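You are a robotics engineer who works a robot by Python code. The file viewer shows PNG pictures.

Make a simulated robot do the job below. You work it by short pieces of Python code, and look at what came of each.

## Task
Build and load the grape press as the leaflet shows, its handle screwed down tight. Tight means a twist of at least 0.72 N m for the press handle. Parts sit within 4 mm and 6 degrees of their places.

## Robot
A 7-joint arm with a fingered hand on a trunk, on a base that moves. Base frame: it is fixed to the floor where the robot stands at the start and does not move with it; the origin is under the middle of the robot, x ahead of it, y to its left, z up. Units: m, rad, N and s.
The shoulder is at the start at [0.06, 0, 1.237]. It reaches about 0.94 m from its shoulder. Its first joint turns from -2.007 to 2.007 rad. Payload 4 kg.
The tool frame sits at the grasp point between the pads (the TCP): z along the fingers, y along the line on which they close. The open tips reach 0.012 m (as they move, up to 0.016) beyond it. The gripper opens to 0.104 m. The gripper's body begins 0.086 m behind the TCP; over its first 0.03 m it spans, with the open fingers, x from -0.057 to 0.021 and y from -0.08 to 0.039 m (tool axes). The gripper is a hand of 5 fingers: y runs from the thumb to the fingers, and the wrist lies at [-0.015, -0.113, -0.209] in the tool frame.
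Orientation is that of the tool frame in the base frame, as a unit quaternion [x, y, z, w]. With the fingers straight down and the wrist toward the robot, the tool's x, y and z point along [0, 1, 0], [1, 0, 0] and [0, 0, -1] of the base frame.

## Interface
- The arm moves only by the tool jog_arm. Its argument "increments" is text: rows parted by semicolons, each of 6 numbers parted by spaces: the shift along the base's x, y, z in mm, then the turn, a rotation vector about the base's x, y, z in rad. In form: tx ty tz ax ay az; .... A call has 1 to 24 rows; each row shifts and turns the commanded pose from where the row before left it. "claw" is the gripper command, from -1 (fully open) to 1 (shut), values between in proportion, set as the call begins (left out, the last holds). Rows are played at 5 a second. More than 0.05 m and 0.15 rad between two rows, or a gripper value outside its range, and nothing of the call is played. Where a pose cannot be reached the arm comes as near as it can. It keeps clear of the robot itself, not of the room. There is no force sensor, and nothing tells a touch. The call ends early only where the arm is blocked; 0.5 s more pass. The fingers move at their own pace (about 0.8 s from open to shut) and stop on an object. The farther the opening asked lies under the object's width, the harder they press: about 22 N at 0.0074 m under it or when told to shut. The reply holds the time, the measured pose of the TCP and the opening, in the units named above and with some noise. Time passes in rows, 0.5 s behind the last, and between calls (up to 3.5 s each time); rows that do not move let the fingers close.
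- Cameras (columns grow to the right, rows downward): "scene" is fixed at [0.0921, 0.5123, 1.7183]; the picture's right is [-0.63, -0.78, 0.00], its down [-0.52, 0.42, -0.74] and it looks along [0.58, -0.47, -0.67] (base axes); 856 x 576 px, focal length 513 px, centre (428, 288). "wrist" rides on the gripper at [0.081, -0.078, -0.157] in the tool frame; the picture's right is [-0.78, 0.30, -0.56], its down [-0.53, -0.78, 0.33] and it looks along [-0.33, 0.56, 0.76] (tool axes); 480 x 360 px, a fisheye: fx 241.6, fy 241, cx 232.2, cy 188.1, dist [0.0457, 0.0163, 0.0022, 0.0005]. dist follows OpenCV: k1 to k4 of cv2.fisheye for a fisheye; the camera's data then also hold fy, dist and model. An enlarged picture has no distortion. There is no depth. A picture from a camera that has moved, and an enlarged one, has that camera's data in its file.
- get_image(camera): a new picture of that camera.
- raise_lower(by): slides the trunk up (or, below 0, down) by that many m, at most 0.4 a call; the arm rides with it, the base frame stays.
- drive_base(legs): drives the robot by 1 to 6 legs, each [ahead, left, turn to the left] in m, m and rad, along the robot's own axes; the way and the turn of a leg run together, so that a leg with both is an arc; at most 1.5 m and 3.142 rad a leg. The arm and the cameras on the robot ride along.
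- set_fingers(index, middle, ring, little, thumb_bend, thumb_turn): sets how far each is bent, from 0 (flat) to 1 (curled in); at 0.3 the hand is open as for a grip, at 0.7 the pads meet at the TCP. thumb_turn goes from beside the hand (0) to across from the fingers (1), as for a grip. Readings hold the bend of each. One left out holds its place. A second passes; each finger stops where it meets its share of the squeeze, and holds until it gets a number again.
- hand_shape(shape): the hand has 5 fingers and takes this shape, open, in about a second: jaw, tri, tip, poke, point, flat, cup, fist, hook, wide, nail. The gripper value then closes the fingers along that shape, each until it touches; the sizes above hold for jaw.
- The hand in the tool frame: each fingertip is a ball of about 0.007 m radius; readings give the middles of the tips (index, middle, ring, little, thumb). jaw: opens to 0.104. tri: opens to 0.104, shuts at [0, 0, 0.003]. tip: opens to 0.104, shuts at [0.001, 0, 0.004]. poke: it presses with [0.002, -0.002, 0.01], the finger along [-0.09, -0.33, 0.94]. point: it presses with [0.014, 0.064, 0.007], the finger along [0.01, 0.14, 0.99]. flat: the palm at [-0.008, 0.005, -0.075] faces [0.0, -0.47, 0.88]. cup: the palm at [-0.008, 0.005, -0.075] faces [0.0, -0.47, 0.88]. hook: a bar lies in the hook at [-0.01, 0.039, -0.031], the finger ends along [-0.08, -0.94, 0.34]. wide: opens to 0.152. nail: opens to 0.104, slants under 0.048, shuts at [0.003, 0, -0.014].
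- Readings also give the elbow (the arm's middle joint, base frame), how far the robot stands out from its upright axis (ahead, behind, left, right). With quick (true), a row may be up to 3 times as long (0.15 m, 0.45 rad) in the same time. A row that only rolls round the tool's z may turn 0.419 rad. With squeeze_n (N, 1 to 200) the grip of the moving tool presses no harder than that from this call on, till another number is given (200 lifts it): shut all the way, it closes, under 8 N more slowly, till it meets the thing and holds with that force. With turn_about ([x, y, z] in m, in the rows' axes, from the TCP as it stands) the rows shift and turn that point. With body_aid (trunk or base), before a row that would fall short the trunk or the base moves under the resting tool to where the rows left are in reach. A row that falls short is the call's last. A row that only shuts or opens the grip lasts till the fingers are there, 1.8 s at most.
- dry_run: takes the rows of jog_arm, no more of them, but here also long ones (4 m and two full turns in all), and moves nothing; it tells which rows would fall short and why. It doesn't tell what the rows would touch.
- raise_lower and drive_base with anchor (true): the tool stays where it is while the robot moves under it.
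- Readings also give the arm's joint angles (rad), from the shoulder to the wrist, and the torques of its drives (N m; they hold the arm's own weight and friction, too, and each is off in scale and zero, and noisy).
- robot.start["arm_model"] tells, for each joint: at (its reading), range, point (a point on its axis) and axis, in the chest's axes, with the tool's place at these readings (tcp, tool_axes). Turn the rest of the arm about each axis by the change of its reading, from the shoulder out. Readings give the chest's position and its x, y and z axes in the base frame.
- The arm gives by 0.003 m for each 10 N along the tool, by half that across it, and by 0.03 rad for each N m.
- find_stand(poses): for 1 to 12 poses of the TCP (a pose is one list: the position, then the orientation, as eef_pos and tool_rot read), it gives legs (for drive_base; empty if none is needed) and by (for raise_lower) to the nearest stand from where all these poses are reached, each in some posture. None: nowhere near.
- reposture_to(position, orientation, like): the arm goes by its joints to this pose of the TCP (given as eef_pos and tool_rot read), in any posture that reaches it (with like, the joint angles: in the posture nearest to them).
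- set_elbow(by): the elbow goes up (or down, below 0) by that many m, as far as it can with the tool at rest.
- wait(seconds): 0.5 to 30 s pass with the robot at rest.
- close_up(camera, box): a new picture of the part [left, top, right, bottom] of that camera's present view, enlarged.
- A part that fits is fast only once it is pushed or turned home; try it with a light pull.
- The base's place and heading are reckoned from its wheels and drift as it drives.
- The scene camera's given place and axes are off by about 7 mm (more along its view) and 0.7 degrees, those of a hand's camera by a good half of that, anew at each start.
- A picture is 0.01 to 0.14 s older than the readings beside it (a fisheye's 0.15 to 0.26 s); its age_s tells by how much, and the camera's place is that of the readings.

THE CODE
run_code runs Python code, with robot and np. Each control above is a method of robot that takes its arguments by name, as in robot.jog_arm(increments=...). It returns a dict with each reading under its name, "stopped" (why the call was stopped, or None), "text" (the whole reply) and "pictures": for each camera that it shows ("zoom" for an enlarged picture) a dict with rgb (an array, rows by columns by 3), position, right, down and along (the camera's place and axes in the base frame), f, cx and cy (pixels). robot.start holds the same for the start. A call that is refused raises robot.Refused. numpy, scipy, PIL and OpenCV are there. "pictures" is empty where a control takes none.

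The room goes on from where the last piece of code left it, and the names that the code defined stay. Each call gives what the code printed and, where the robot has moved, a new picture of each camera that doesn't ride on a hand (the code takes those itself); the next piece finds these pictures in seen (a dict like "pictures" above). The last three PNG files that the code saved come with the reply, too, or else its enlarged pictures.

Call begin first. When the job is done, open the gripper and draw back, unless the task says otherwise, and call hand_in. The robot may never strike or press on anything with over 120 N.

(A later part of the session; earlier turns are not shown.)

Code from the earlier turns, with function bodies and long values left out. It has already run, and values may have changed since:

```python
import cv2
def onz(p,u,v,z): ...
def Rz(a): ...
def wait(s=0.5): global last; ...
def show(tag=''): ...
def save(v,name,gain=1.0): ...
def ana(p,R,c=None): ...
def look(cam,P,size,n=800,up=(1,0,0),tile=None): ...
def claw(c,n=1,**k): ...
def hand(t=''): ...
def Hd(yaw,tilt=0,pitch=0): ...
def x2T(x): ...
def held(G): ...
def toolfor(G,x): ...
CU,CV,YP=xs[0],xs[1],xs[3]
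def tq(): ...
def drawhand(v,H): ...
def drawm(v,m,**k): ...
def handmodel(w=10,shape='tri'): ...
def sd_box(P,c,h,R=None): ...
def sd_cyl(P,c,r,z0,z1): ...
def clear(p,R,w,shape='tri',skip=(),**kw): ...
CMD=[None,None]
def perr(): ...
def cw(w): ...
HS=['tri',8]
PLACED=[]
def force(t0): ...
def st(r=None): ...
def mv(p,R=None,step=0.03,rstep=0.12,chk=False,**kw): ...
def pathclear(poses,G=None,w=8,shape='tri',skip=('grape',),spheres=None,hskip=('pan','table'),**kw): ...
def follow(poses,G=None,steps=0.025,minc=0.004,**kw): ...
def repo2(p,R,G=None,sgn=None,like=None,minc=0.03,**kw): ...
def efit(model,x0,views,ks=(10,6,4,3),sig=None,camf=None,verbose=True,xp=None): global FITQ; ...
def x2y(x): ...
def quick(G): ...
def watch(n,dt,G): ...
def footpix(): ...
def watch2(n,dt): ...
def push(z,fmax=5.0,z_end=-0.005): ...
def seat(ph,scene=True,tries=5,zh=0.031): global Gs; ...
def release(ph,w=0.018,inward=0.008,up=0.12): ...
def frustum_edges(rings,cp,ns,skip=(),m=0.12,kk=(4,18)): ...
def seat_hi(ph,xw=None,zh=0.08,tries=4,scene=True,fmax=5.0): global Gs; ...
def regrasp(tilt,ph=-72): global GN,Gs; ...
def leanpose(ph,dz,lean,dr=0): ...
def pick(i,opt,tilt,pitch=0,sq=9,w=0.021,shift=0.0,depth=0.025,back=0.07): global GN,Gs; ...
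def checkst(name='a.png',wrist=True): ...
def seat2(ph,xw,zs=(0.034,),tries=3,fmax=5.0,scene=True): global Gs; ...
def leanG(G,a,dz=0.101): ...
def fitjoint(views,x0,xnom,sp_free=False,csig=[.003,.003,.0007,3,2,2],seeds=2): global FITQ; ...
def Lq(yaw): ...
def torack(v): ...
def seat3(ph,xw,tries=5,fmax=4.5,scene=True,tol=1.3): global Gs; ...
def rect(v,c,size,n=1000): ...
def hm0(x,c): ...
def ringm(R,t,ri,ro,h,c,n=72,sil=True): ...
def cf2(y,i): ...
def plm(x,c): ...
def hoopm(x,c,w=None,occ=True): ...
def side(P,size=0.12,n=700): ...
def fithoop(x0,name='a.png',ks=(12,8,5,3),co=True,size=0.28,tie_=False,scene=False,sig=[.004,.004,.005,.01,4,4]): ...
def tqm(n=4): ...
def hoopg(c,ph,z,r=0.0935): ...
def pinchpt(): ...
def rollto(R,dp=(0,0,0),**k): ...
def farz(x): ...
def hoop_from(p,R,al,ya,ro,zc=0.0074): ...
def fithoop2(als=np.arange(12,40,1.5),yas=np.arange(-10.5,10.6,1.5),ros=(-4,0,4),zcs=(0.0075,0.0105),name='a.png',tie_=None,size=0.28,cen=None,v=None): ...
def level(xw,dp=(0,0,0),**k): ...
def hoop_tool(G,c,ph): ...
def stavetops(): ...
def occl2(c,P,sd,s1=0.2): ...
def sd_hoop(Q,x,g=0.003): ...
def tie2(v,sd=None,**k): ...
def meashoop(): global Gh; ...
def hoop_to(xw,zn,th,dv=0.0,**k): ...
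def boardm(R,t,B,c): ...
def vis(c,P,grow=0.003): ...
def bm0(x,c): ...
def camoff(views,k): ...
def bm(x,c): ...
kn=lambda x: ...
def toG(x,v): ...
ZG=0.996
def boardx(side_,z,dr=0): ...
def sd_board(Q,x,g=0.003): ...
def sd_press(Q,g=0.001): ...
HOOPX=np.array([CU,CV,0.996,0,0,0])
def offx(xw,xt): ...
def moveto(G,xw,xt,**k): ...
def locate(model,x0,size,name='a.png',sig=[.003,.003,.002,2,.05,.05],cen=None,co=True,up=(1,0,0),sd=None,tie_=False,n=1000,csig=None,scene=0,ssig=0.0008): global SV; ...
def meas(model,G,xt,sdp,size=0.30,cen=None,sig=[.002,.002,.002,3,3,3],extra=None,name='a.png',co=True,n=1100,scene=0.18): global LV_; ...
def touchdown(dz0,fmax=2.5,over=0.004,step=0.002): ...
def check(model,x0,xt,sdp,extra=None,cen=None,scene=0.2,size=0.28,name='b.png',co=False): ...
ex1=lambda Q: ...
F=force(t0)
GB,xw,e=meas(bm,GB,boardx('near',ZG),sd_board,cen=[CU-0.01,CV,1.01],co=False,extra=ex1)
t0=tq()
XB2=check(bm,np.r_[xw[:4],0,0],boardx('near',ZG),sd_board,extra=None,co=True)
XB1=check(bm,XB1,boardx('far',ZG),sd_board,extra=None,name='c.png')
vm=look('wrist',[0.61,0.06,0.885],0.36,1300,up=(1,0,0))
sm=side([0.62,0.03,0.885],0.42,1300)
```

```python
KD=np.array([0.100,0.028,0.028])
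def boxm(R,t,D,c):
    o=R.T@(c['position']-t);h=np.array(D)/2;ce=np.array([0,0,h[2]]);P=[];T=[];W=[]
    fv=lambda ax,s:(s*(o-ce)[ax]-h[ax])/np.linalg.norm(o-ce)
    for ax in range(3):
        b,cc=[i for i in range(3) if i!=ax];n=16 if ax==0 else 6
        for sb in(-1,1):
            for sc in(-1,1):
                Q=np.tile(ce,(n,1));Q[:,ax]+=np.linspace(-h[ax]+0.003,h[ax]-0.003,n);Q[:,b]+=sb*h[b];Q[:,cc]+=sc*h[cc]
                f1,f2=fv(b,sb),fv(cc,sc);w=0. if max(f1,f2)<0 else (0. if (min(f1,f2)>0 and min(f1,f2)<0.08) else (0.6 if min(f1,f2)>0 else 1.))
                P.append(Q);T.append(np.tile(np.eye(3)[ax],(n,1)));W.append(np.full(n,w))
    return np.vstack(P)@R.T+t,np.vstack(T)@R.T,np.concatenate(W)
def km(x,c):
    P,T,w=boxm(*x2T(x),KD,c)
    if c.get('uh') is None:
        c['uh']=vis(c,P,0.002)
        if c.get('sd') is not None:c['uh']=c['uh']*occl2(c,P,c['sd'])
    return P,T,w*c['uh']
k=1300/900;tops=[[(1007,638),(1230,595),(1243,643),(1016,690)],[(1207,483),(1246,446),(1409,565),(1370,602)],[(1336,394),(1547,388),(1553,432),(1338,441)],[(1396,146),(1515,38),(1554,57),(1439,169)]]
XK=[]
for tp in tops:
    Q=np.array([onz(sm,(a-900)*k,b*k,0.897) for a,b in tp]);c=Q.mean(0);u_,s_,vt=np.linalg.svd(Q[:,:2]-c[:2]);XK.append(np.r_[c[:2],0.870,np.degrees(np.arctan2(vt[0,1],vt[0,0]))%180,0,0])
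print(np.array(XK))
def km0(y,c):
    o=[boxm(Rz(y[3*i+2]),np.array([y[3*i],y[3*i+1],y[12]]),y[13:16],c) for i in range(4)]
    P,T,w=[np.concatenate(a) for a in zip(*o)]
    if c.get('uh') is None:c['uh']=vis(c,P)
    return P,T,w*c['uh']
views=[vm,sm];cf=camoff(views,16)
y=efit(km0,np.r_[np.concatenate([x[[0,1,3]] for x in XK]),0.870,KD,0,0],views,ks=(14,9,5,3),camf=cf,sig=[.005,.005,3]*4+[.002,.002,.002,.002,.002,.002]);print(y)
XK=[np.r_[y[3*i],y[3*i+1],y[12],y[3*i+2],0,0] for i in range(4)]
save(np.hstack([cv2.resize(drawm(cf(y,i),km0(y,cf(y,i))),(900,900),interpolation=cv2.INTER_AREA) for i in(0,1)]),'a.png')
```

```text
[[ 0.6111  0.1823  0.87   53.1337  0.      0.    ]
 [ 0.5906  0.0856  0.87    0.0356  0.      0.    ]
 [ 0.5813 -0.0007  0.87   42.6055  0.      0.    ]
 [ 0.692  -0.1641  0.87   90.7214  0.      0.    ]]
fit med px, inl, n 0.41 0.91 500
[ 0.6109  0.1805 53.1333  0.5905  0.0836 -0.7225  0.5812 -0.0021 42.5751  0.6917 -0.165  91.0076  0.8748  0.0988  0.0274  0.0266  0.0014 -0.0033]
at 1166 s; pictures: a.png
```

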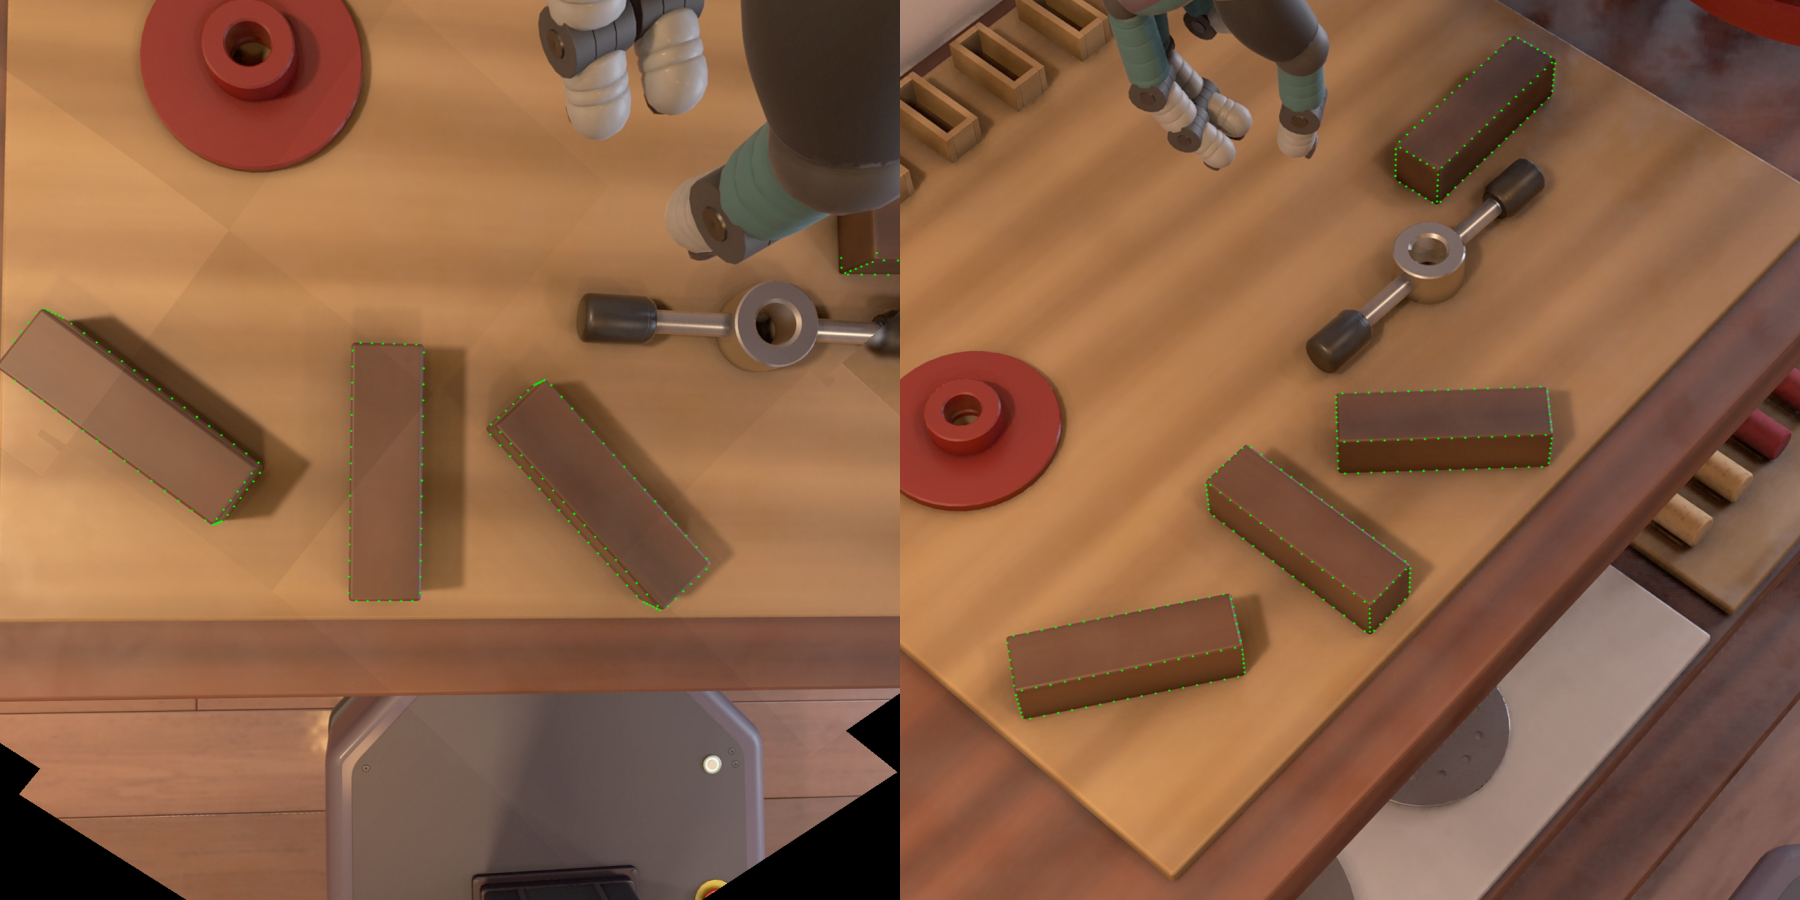

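```python
for x in XK:x[2]=0.871
ZB=ZG+0.0155
def blockx(name,dz=0,out=0):
    d={'L':(0,0.036+out,0,0),'R':(0,-0.036-out,0,0),'F':(0.030+out,0,0.028,90),'N':(-0.030-out,0,0.028,90)}[name]
    return np.r_[np.array([CU,CV,ZB+d[2]+dz])+Rz(YP)@[d[0],d[1],0],YP+d[3],0,0]
def sd_block(Q,x,g=0.003):
    R,t=x2T(x);return sd_box((Q-t)@R,[0,0,0.014],[0.05,0.014,0.014])-g
STACK={};MAT={i:XK[i] for i in range(4)};HXY=np.array([0.6515,-0.077]);PXY=np.array([0.7612,0.1372])
def extra_env(P):
    D={'knobF':sd_cyl(P,x2T(XB1)[1][:2]+[0.045,0],0.008,1.0,ZB+0.02),'knobN':sd_cyl(P,x2T(XB2)[1][:2]-[0.045,0],0.008,1.0,ZB+0.02),'boards':sd_cyl(P,[CU,CV],0.07,0.99,ZB),'hoop':sd_hoop(P,HOOPX,0)}
    for k,x in STACK.items():D['blk'+k]=sd_block(P,x,0)
    for k,x in MAT.items():D['mat%d'%k]=sd_block(P,x,0)
    if HXY is not None:D['handle']=np.minimum(sd_box(P,[*HXY,0.881],[0.011,0.081,0.011]),sd_cyl(P,HXY,0.018,0.86,0.892))
    if PXY is not None:D['plate']=np.minimum(sd_cyl(P,PXY,0.045,0.86,0.877),sd_cyl(P,PXY,0.018,0.86,0.891))
    return D
def blockgrasp(x,yaw,s,tilt=0,pitch=0,h=0.0175):
    """tool pose: hand yaw (table), pinch s along the tool's +x from the block's middle"""
    R=Hd(yaw,tilt,pitch);c=np.array(x[:3])+Hd(yaw)[:,0]*s+[0,0,h];return c-R@[0,0,0.0035],R
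for nm,yaw,ss in(('L',90,(0.018,0.021,0.024)),('R',-90,(0.021,)),('F',0,(0.021,0.024)),('N',180,(0.024,)),('N',0,(-0.031,-0.034))):
    if nm=='F':STACK={k:blockx(k) for k in 'LR'}
    if nm=='N':STACK={k:blockx(k) for k in 'LRF'}
    for s in ss:
      for tilt in(0,-10):
        p,R=blockgrasp(blockx(nm),yaw+YP,s,tilt)
        print(nm,yaw,s,tilt,[min(clear(p+[0,0,dz],R,w,'tri',placed=PLACED,extra=extra_env,skip=('grape',)) for dz in(0,0.01,0.02,0.04,0.06)) for w in(24,36)],[np.round(o[2][4:],1) for o in ana(p,R) if o[0]==0])
STACK={}
```

```text
L 90 0.018 0 [(-0.0006, 'st108', 'index'), (-0.0053, 'st108', 'index')] [array([ 0.5,  1.2, -2.6]), array([-2.6, -1.2,  0.5])]
L 90 0.018 -10 [(-0.0014, 'st108', 'index'), (-0.0068, 'st108', 'index')] [array([ 0.6,  1.1, -2.8]), array([-2.5, -1.1,  0.3])]
L 90 0.021 0 [(-0.0014, 'st108', 'index'), (-0.0058, 'st108', 'index')] [array([ 0.5,  1.2, -2.6]), array([-2.7, -1.2,  0.5])]
L 90 0.021 -10 [(-0.0023, 'st108', 'index'), (-0.0076, 'st108', 'index')] [array([ 0.6,  1.1, -2.8]), array([-2.5, -1.1,  0.3])]
L 90 0.024 0 [(-0.0023, 'st108', 'index'), (-0.006, 'st108', 'index')] [array([ 0.5,  1.2, -2.6]), array([-2.7, -1.2,  0.5])]
L 90 0.024 -10 [(-0.0032, 'st108', 'index'), (-0.0077, 'st108', 'index')] [array([ 0.6,  1.1, -2.8]), array([-2.5, -1.1,  0.3])]
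R -90 0.021 0 [(-0.0014, 'st-72', 'index'), (-0.0058, 'st-72', 'index')] [array([-1.3,  0.6,  2.2]), array([ 1.9, -0.6, -0.9])]
R -90 0.021 -10 [(-0.0023, 'st-72', 'index'), (-0.0076, 'st-72', 'index')] [array([-1.1,  0.8,  1.9]), array([ 2.1, -0.8, -1.2])]
F 0 0.021 0 [(0.0058, 'spindle', 'thumb'), (0.0048, 'spindle', 'thumb')] [array([ 1.6,  0.4, -2.2]), array([-1.5, -0.4,  0.9])]
F 0 0.021 -10 [(0.0068, 'spindle', 'thumb'), (0.005, 'spindle', 'thumb')] [array([ 2.1,  0.3, -2.8]), array([-1. , -0.3,  0.4])]
F 0 0.024 0 [(0.0084, 'spindle', 'rest'), (0.0078, 'spindle', 'thumb')] [array([ 1.6,  0.4, -2.2]), array([-1.5, -0.4,  0.9])]
F 0 0.024 -10 [(0.008, 'blkL', 'index'), (0.008, 'spindle', 'thumb')] [array([ 2.2,  0.3, -2.8]), array([-1. , -0.3,  0.3])]
N 180 0.024 0 [(0.0084, 'spindle', 'rest'), (0.0045, 'blkF', 'thumb')] [array([-0.3,  1.4,  2.7]), array([ 2.8, -1.4, -0.4])]
N 180 0.024 -10 [(0.008, 'blkR', 'index'), (0.0041, 'blkF', 'thumb')] [array([-0.2,  1.5,  2.6])]
N 0 -0.031 0 [(0.0037, 'blkF', 'middle'), (-0.001, 'blkF', 'middle')] [array([ 1.5,  0.5, -2.2]), array([-1.7, -0.5,  0.9])]
N 0 -0.031 -10 [(-0.004, 'spindle', 'index'), (-0.0036, 'spindle', 'index')] [array([ 1.9,  0.4, -2.7]), array([-1.2, -0.4,  0.4])]
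N 0 -0.034 0 [(0.0037, 'blkF', 'middle'), (-0.001, 'blkF', 'middle')] [array([ 1.4,  0.5, -2.2]), array([-1.7, -0.5,  0.9])]
N 0 -0.034 -10 [(-0.001, 'spindle', 'index'), (-0.0007, 'spindle', 'index')] [array([ 1.9,  0.4, -2.7]), array([-1.3, -0.4,  0.4])]
at 1166 s; pictures: none, as the robot has not moved
```

```python
res=[]
for s in(0.008,0.012,0.016,0.02):
  for tilt in(10,0,-10,-20):
    for pitch in(0,-8,-15):
      for h in(0.018,0.021):
        p,R=blockgrasp(blockx('L'),90+YP,s,tilt,pitch,h)
        c=[min(clear(p+[0,0,dz],R,w,'tri',placed=PLACED,extra=extra_env,skip=('grape',)) for dz in(0,0.02,0.05)) for w in(24,32)]
        res.append((min(c)[0],s,tilt,pitch,h,c))
res.sort(key=lambda r:-r[0])
for r in res[:14]:print(r)
```

```text
(0.0011, 0.02, 0, -8, 0.021, [(0.0039, 'st108', 'index'), (0.0011, 'st108', 'index')])
(0.0009, 0.016, 0, -8, 0.021, [(0.0013, 'spindle', 'thumb'), (0.0009, 'spindle', 'thumb')])
(0.0008, 0.016, 0, -8, 0.018, [(0.0013, 'spindle', 'thumb'), (0.0008, 'st108', 'index')])
(0.0008, 0.016, 0, -15, 0.021, [(0.0011, 'spindle', 'thumb'), (0.0008, 'spindle', 'thumb')])
(0.0007, 0.016, -10, -8, 0.021, [(0.0036, 'spindle', 'thumb'), (0.0007, 'st108', 'index')])
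(0.0003, 0.02, 0, -15, 0.021, [(0.0003, 'spindle', 'rest'), (0.0003, 'spindle', 'rest')])
(-0.0004, 0.02, 0, -8, 0.018, [(0.0025, 'st108', 'index'), (-0.0004, 'st108', 'index')])
(-0.0004, 0.02, -10, -8, 0.021, [(0.0027, 'st108', 'index'), (-0.0004, 'st108', 'index')])
(-0.0006, 0.016, -20, -8, 0.021, [(0.0017, 'st108', 'index'), (-0.0006, 'st108', 'index')])
(-0.0008, 0.012, -20, -8, 0.021, [(0.0012, 'spindle', 'thumb'), (-0.0008, 'spindle', 'thumb')])
(-0.0008, 0.016, -10, -8, 0.018, [(0.0019, 'st108', 'index'), (-0.0008, 'st108', 'index')])
(-0.0009, 0.016, 0, -15, 0.018, [(-0.0009, 'spindle', 'palm'), (-0.0009, 'spindle', 'palm')])
(-0.0009, 0.016, -10, -15, 0.018, [(-0.0009, 'spindle', 'rest'), (-0.0009, 'spindle', 'rest')])
(-0.0009, 0.016, -10, -15, 0.021, [(-0.0009, 'spindle', 'rest'), (-0.0009, 'spindle', 'rest')])
at 1166 s; pictures: none, as the robot has not moved
```

```python
g=np.array([(x_,y_,z_) for x_ in np.arange(-0.043,0.0431,0.0086) for y_ in(-0.007,0.007) for z_ in(0.007,0.021)]);KS=np.c_[g,0*g[:,0]+0.008]
def pickblock(i,yaw,s,pitch=0,h=0.020,tilt=0,w=0.042,sq=9):
    global GK
    x=MAT[i].copy();yaw=x[3]+90+180*round((yaw-x[3]-90)/180);x[3]=yaw-90 if False else x[3]
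    claw(cw(w),3);HS[1]=int(w*1000);pg,Rh=blockgrasp(x,yaw,s,tilt,pitch,h)
    follow([(pg+[0,0,0.09],Rh),(pg+[0,0,0.04],Rh)],None,w=HS[1],steps=[0.03,0.015],extra=extra_env);wait();show()
    x,v=locate(km,x,0.17,name='c.png',cen=x[:3]+[0,0,0.014]);assert FITQ[1]>0.7
    del MAT[i];pg,Rh=blockgrasp(x,x[3]+90+180*round((yaw-x[3]-90)/180),s,tilt,pitch,h);pg=pg-perr()[:3]/1000*0.7
    print(pathclear([tuple(CMD),(pg,Rh)],None,w=HS[1],extra=extra_env))
    t0=tq();mv(pg,Rh,step=0.007,chk=True);print(force(t0).round(1),perr());claw(1,4,squeeze_n=sq);wait();hand();HS[1]=24
    p,R=st();G0=(R.T@x2T(x)[0],R.T@(x[:3]-p))
    mv(CMD[0]+[0,0,0.012],step=0.004);mv(CMD[0]+[0,0,0.035],step=0.01);wait();hand()
    xw,v=locate(km,held(G0),0.17,cen=held(G0)[:3]+[0,0,0.014],sig=[.002,.002,.002,3,3,3],scene=0.16);GK=toG(xw,v)
    save(np.hstack([cv2.resize(drawm(v,km(xw,v)),(800,800),interpolation=cv2.INTER_AREA),drawm(SV,km(xw,SV))]),'a.png');return xw
for pp in([0.57,0.08,0.89],[0.614,-0.37,1.15],[0.614,-0.37,1.035]):print([o[2] for o in ana(np.array(pp),Hd(90,0,-8)) if o[0]==0])
repo2([0.60,0.06,1.05],Hd(90,0,-8),None,sgn=1,w=18,extra=extra_env)
xw=pickblock(1,90,0.019,-8,0.020)
```

```text
[array([-0.1482,  1.2992, -0.    ,  1.7858, -1.4654, -0.7779,  0.0772])]
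[array([ 0.7939,  0.9153, -0.    ,  1.296 ,  0.5268,  1.5471, -2.5375]), array([ 0.7939,  0.9153, -0.    ,  1.296 , -2.6148, -1.5471,  0.6041])]
[array([ 0.7935,  1.1451, -0.    ,  1.2433,  0.5361,  1.3942, -2.6274]), array([ 0.7935,  1.1451, -0.    ,  1.2433, -2.6055, -1.3942,  0.5142])]
repo clear (0.1384, 'mat2', 'thumb', 12, np.float64(1.0)) [ 0.4356  0.9802  0.6238  1.9403  0.6937  0.4442 -2.2543]
repo p [0.5997 0.0591 1.0504] w 0.0174 q [ 0.457  0.995  0.653  1.943  0.651  0.426 -2.224]
clear (0.0247, 'mat1', 'thumb', 1, np.float64(1.0))
 p [0.5705 0.0828 0.9351] w 0.0402 q [ 0.473  1.393  0.682  1.873  0.576  0.168 -2.381]
located [ 0.5927  0.0847  0.8676 -0.3779  0.0191 -0.0069] d [ 2.2  1.1 -3.4  0.3  0.  -0. ] (0.22, 0.94, 48) perr [-0.94 -0.6   0.59]
(0.004, 'mat0', 'middle', 0, np.float64(1.0))
[0.4 0.1 0.1] [-2.23 -1.91  1.17 -0.01  0.   -0.2 ]
 w 0.0239 bend [0.62, 0.62, 1.0, 1.0, 0.59, 1.0] tips [[8, 17, 4], [-8, 18, 4], [-24, -5, -65], [-36, -5, -70], [0, -21, 3]]
 w 0.022 bend [0.62, 0.62, 1.0, 1.0, 0.6, 1.0] tips [[8, 17, 4], [-9, 18, 4], [-24, -5, -65], [-37, -5, -72], [-1, -21, 3]]
 wrist only (0.53, 0.84, 44) joint-wrist [-0.1 -0.1 -0.1 -0.  -0.1  0.2] cam [-1.6 -0.7]
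located [0.5935 0.0843 0.9146 1.264  1.5911 0.7065] d [-0.1 -0.8  0.2  1.3  1.6  0.6] (0.53, 0.81, 85) perr [-1.29 -1.75  0.99]
at 1179 s; pictures: scene, c.png, a.png
```

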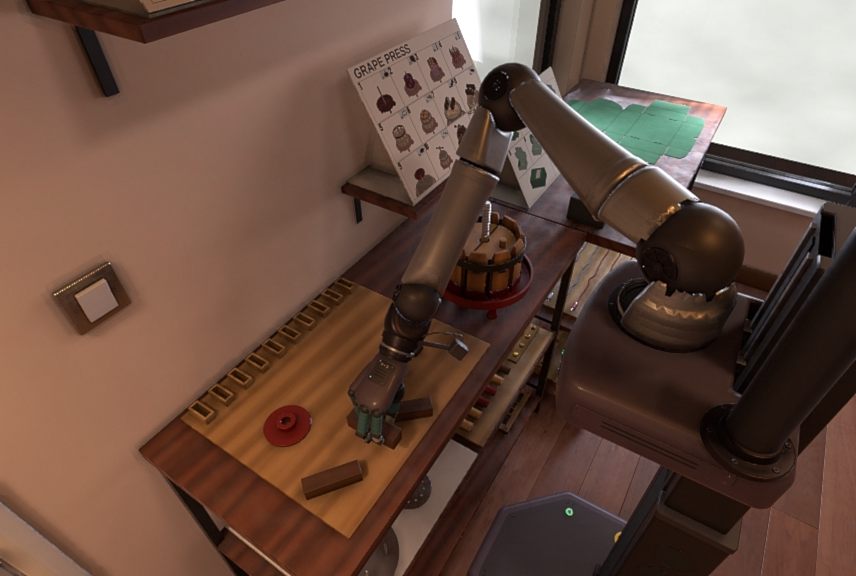

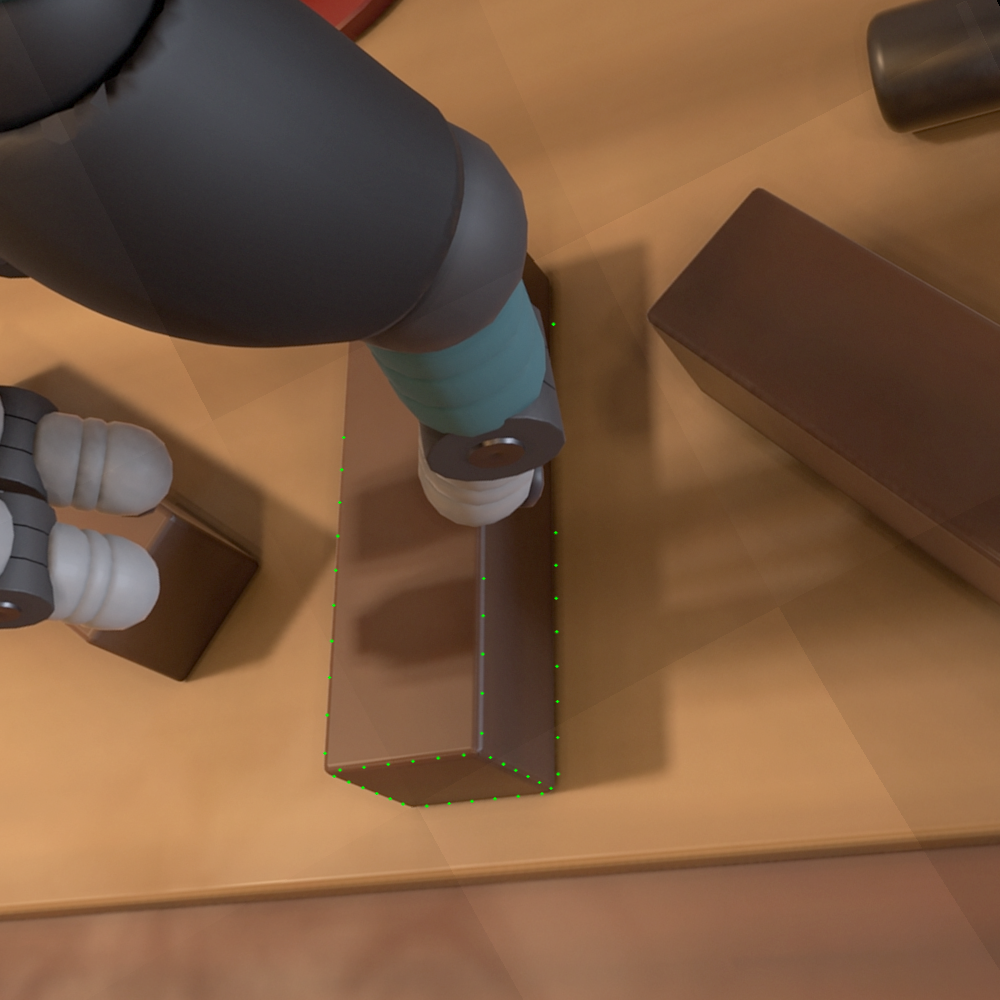

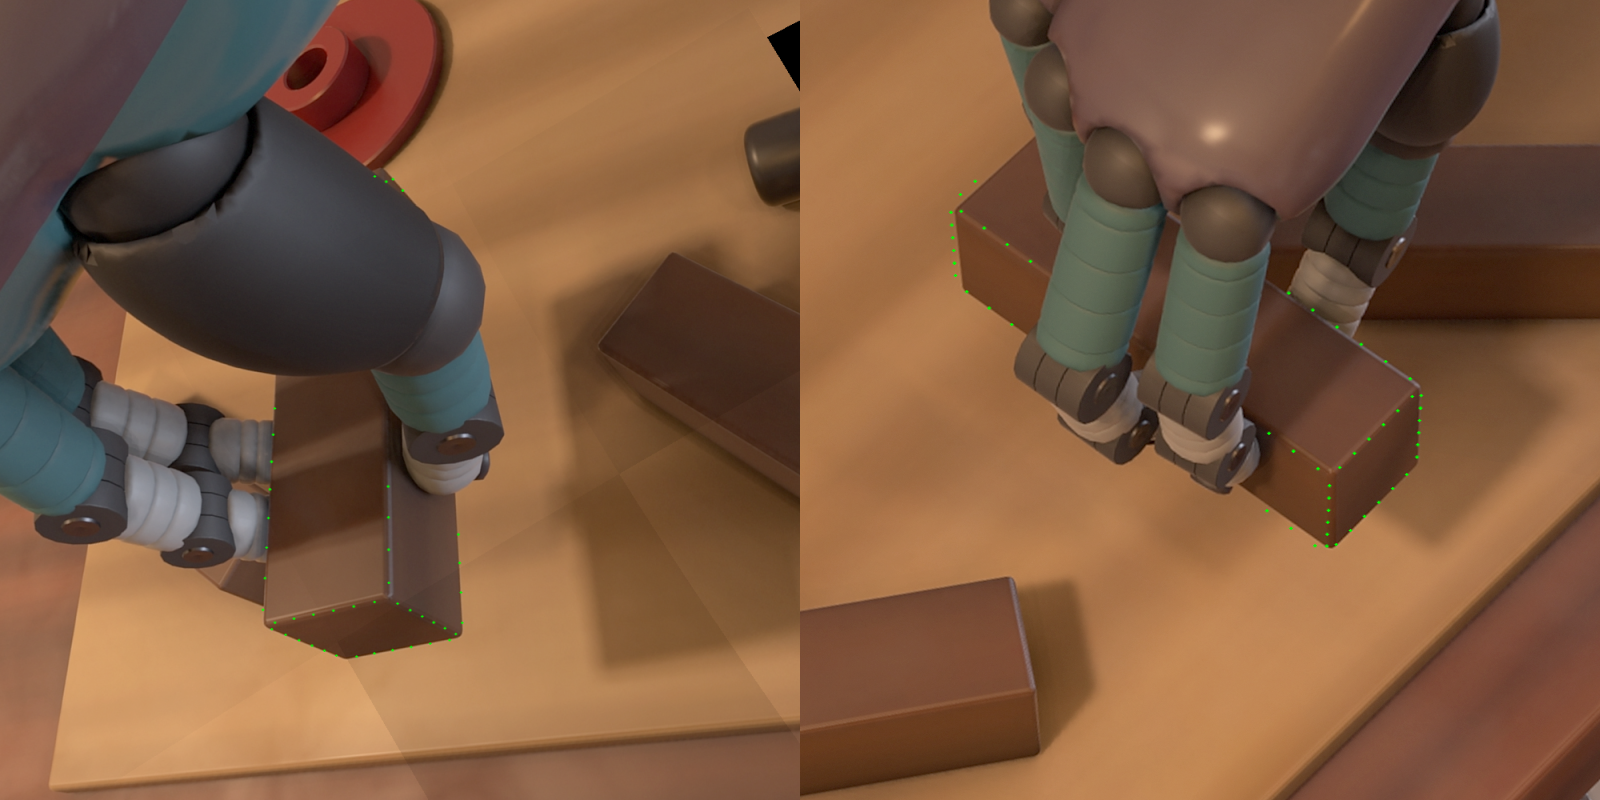

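```python
KD=np.array([0.0993,0.0273,0.0273])
def km(x,c):
    R,t=x2T(x);P,T,w=boxm(R,t+R[:,2]*0.00035,KD,c)
    if c.get('uh') is None:
        c['uh']=vis(c,P,0.002)
        if c.get('sd') is not None:c['uh']=c['uh']*occl2(c,P,c['sd'])
    return P,T,w*c['uh']
x0=xw+[-0.002,0,0.003,0,0,0]
xw,v=locate(km,x0,0.17,cen=x0[:3]+[0,0,0.014],sig=[.002,.002,.002,3,3,3],scene=0.16,co=False);GK=toG(xw,v)
def gdesc(G):
    g=G[0].T@(np.array([0,0,0.0035])-G[1]);print('pinch in block',(g*1000).round(1),'block z in tool',G[0][:,2].round(3),'x',G[0][:,0].round(3))
gdesc(GK)
p,R=toolfor(GK,blockx('L'))
for w in(22,30):print([clear(p+[0,0,dz],R,w,'tri',placed=PLACED,extra=extra_env,skip=('grape',)) for dz in(0,0.01,0.02,0.05)])
save(np.hstack([cv2.resize(drawm(v,km(xw,v)),(800,800),interpolation=cv2.INTER_AREA),drawm(SV,km(xw,SV))]),'a.png')
H=handmodel(22,'tri');save(np.hstack([drawhand(q,{k:H[k] for k in('middle','index','thumb')})[:800,:800] for q in(v,SV)]),'b.png')
```

```text
wrist only (0.36, 0.85, 33) joint-wrist [ 0.2 -1.6 -1.8 -0.7 -1.5  1.2] cam [-0.7 -1.9]
located [0.5923 0.0829 0.9157 1.4381 0.7285 2.1037] d [ 0.8 -1.4 -1.9  0.2 -0.9  1.4] (0.52, 0.76, 93) perr [-1.29 -1.75  0.99]
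pinch in block [-19.9   1.4  18.8] block z in tool [-0.034  0.126 -0.991] x [-0.999  0.024  0.037]
[(0.0019, 'st108', 'index'), (0.0069, 'st108', 'index'), (0.0072, 'spindle', 'thumb'), (0.0072, 'spindle', 'thumb')]
[(-0.0009, 'st108', 'index'), (0.0043, 'st108', 'index'), (0.0065, 'spindle', 'thumb'), (0.0065, 'spindle', 'thumb')]
at 1179 s; pictures: a.png, b.png
```

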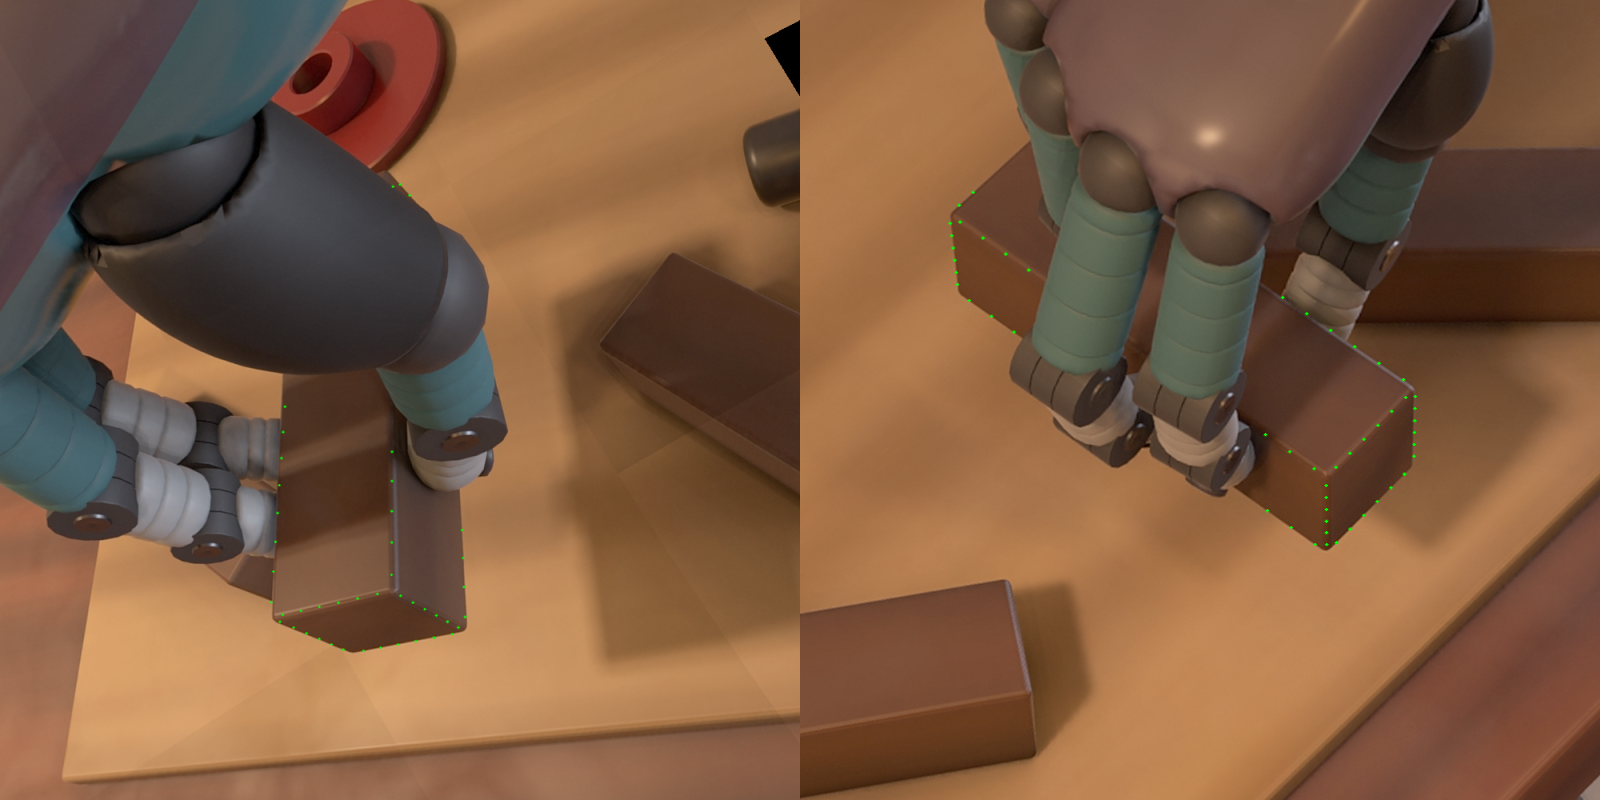

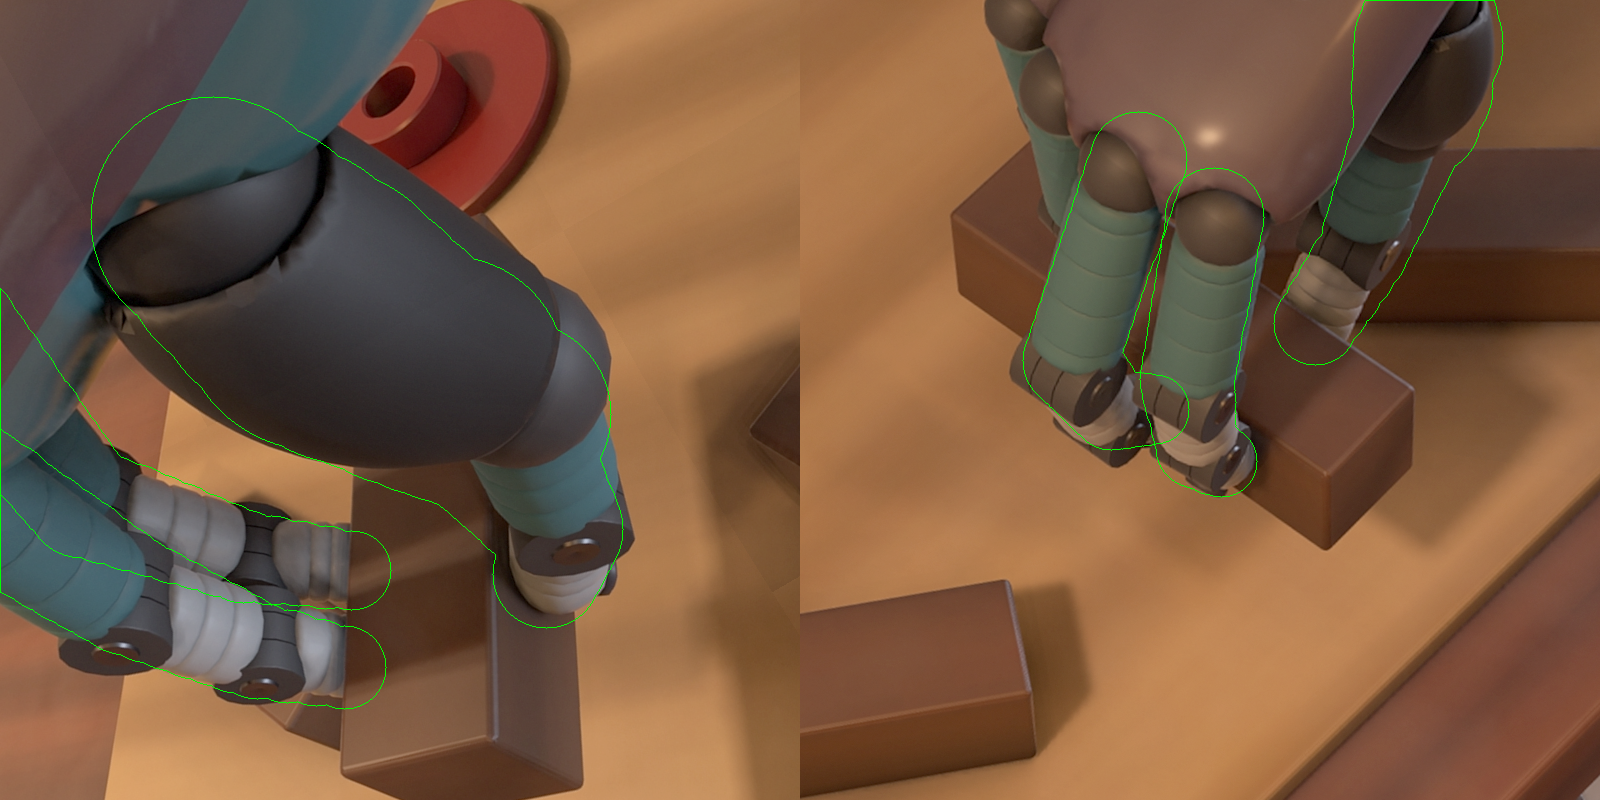

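```python
kwk=dict(w=22,spheres=KS,extra=extra_env,hskip=('pan','table','boards'))
def exs(Q):
    d=np.minimum.reduce([sd_cyl(Q,[CU,CV],0.071,0.99,ZB-0.001),sd_cyl(Q,[CU+0.0455,CV+0.001],0.009,1.0,ZB+0.021),sd_cyl(Q,[CU-0.046,CV],0.009,1.0,ZB+0.021)])
    for x in STACK.values():d=np.minimum(d,sd_block(Q,x,0.0))
    return d
def mk(nm,co=False,**k):
    global GK
    GK,xw,e=meas(km,GK,blockx(nm)+[0,0,0,FLIP,0,0],sd_block,cen=(held(GK)[:3]+np.array([CU,CV,1.02]))/2,extra=exs,co=co,scene=0.2,sig=[.002,.002,.002,2,2,2],**k);return xw,e
def bx(nm,dz=0,out=0):return blockx(nm,dz,out)+[0,0,0,FLIP,0,0]
FLIP=0
follow([(CMD[0]+[0.02,-0.02,0.15],CMD[1]),toolfor(GK,bx('L',0.115,0.15)),toolfor(GK,bx('L',0.115,0.004))],GK,steps=0.025,**kwk);wait();show();hand()
xw,e=mk('L',co=True);gdesc(GK)
```

```text
clear (0.0248, 'spindle', 'part', 2, np.float64(1.0))
 p [ 0.6125 -0.3672  1.149 ] w 0.0213 q [ 1.033  0.918  0.38   1.361  0.3    1.405 -2.386]
 w 0.0213 bend [0.62, 0.62, 1.0, 1.0, 0.6, 1.0] tips [[8, 16, 6], [-9, 18, 4], [-24, -5, -65], [-37, -5, -72], [-1, -21, 3]]
tie [-0.38  1.   -1.03] 0.05 0.59 0.8 188 score 1.69
 wrist only (0.58, 0.91, 45) joint-wrist [-0.1  0.5 -0.5  0.2  1.2  0.9] cam [-0.2 -0. ]
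located [ 0.6317 -0.3672  1.1268 -0.2184  1.4674 -0.2033] d [-0.8  1.   0.2 -0.1  1.5 -0.3] (0.52, 0.79, 113) perr [-0.77 -0.82  0.22]
off [ -1.6   4.3 115.3   1.5  -0.2   0.2]
pinch in block [-19.4   1.7  17.7] block z in tool [-0.029  0.1   -0.995] x [-0.999  0.022  0.031]
at 1187 s; pictures: scene, a.png
```

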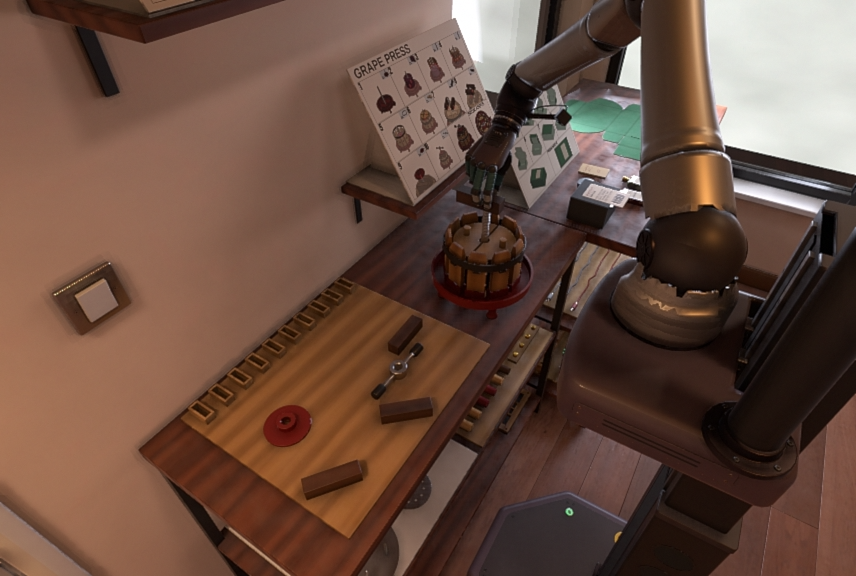

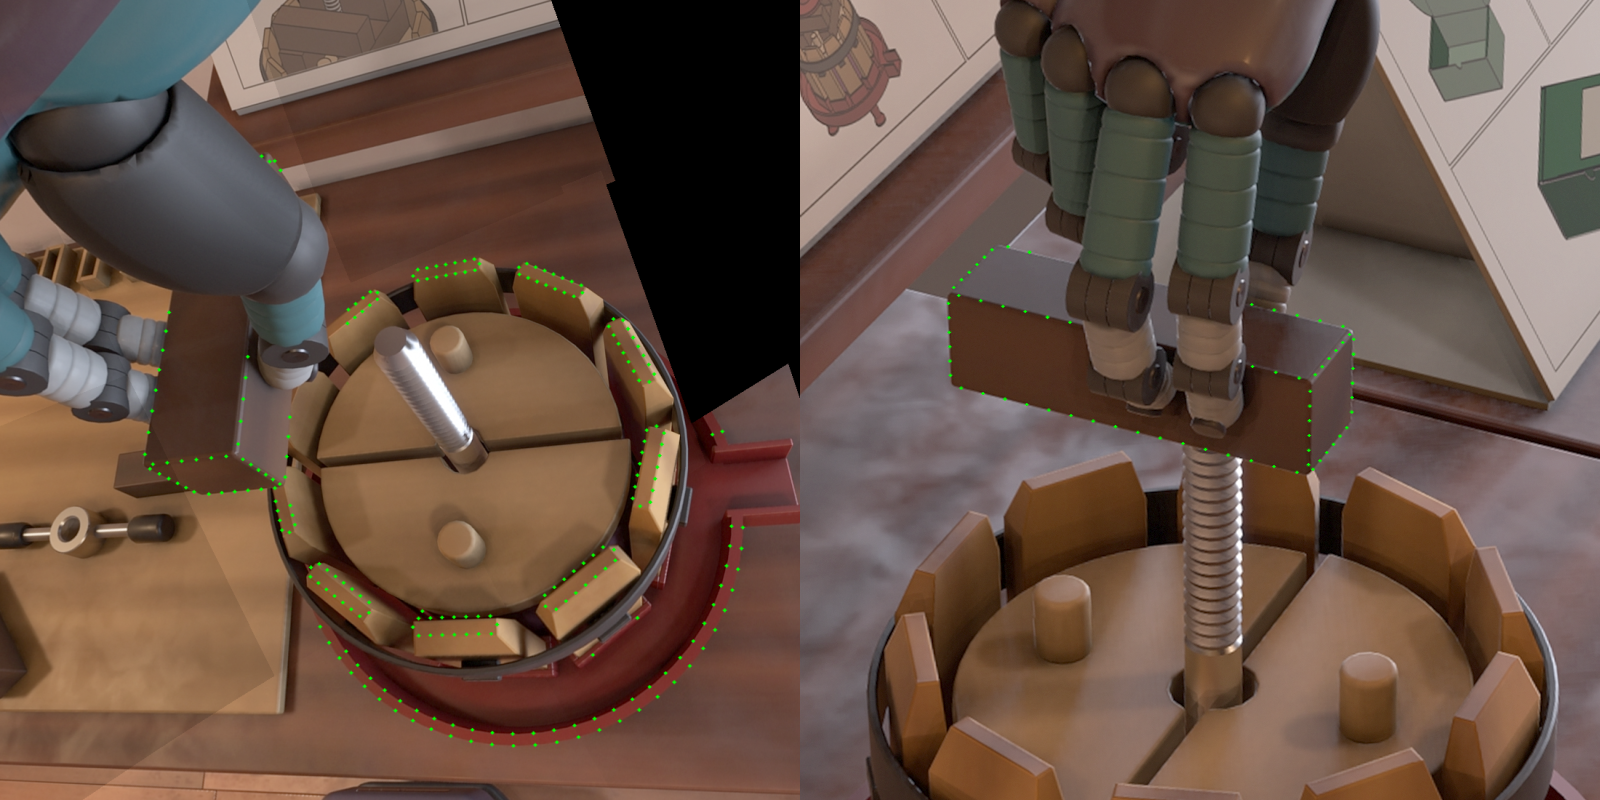

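```python
def lean(x,rx=0,ry=0):return x+[0,0,0,0,rx,ry]
t0=tq();moveto(GK,xw,lean(bx('L',0.045,0.0),2.5),step=0.01);print(force(t0).round(1));wait();xw,e=mk('L')
assert np.abs(e[:2]).max()<3
t0=tq();moveto(GK,xw,lean(bx('L',0.010,-0.0003),2.5),step=0.006);print(force(t0).round(1));wait();xw,e=mk('L');gdesc(GK)
```

```text
[ 0.6 -0.1  0.2]
tie [-0.26 -0.67 -0.6 ] -0.0 0.48 0.85 160 score 1.71
 wrist only (0.3, 0.96, 45) joint-wrist [ 0.   0.2 -0.   0.   0.8 -0. ] cam [-0.1 -0.4]
located [ 0.6336 -0.3719  1.0581 -0.6503  1.6871 -0.0291] d [-0.4 -1.1 -0.2 -0.  -0.7 -0. ] (0.5, 0.85, 110) perr [-0.49  1.01  0.99]
off [ 0.3 -0.4 46.6  1.7 -0.  -0.2]
[0.  0.  0.5]
tie [-0.66 -0.52 -0.11] 0.03 0.5 0.8 153 score 1.66
 wrist only (0.46, 0.92, 40) joint-wrist [ 0.2  0.5 -0.2  0.1  0.6 -0.3] cam [-0.1 -0.3]
located [ 0.6329 -0.3725  1.0207 -0.5381  2.5023 -0.1054] d [-0.7 -0.2 -0.   0.2  0.  -0.1] (0.41, 0.82, 94) perr [-0.47 -0.1  -0.33]
off [-0.4 -1.   9.2  2.5 -0.1 -0.1]
pinch in block [-19.3   1.7  17.4] block z in tool [-0.026  0.111 -0.993] x [-0.999  0.025  0.029]
at 1192 s; pictures: scene, a.png
```

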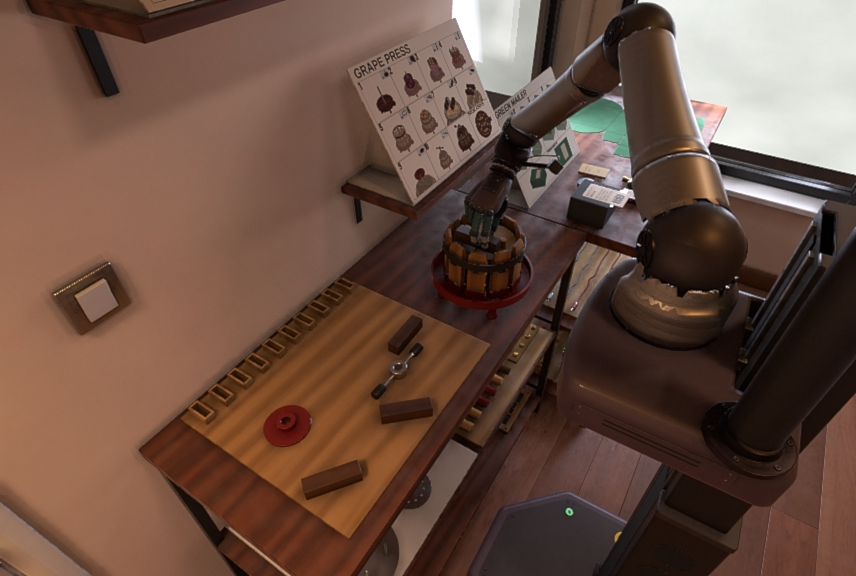

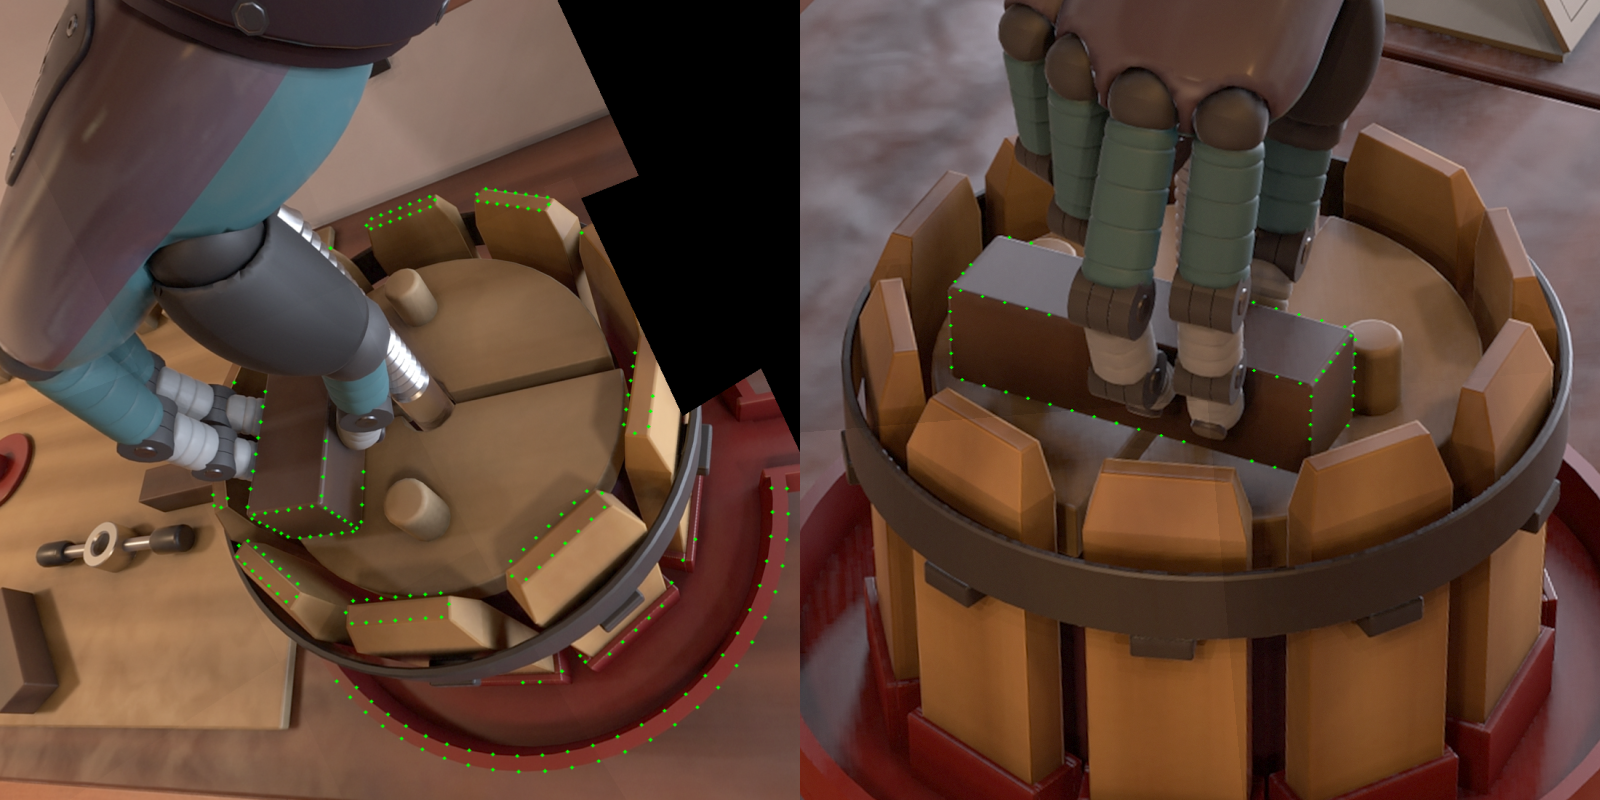

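```python
def setblock(nm,e,w=0.032,dv=(0,0),up=0.095):
    mv(CMD[0]+[dv[0],dv[1],-(e[2]/1000-0.005)],step=0.003);z=touchdown(0.005)
    xw,e=mk(nm)
    mv(CMD[0]+[0,0,0.0008]);t0=tq();claw(cw(w),4);hand();HS[1]=int(w*1000);print(force(t0).round(1))
    mv(CMD[0]+[0,0,0.020],step=0.004);print(force(t0).round(1));mv(CMD[0]+[0,0,up-0.02],step=0.012);wait()
    x=check(km,np.r_[xw[:2],bx(nm)[2],xw[3],0,0],bx(nm),sd_block,extra=exs,co=False);STACK[nm]=x;return x
setblock('L',e,dv=(0.0003,0.0005))
```

```text
down [(3.0, 0.6), (1.0, 0.8), (-1.0, 2.0), (-3.0, 5.8)]
tie [1.01 0.25 0.17] 0.01 0.5 0.79 146 score 1.66
 wrist only (0.53, 0.88, 41) joint-wrist [ 0.4  0.6 -0.9  0.1 -1.  -0. ] cam [-0.1 -0.3]
located [ 0.6335 -0.3723  1.0116 -0.3977  1.6871 -0.2316] d [ 1.1  0.   0.3  0.2 -0.7 -0.1] (0.69, 0.83, 84) perr [-1.98 -0.84  2.35]
off [ 0.2 -0.8  0.1  1.7 -0.2  0. ]
 w 0.0328 bend [0.57, 0.57, 0.96, 0.96, 0.58, 1.0] tips [[9, 23, 3], [-10, 22, 4], [-24, -7, -56], [-36, -9, -62], [1, -24, 3]]
[ 0.3  0.7 -5.2]
[ 0.5  1.1 -6.1]
tie [-0.19 -0.97 -0.03] -0.02 0.44 0.78 172 score 1.74
 wrist only (0.28, 0.87, 54) joint-wrist [ 0.3  0.6 -0.9  0.1  1.2 -0.3] cam [ 0.4 -0.7]
located [ 0.6334 -0.3725  1.0117 -0.451   1.0679 -0.1985] d [-0.1 -0.2  0.2 -0.1  1.1 -0.2] (0.53, 0.82, 114) perr [-0.59 -0.01 -0.27]
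off [ 0.1 -1.   0.2  1.1 -0.2 -0. ]
at 1201 s; pictures: scene, a.png, b.png
```

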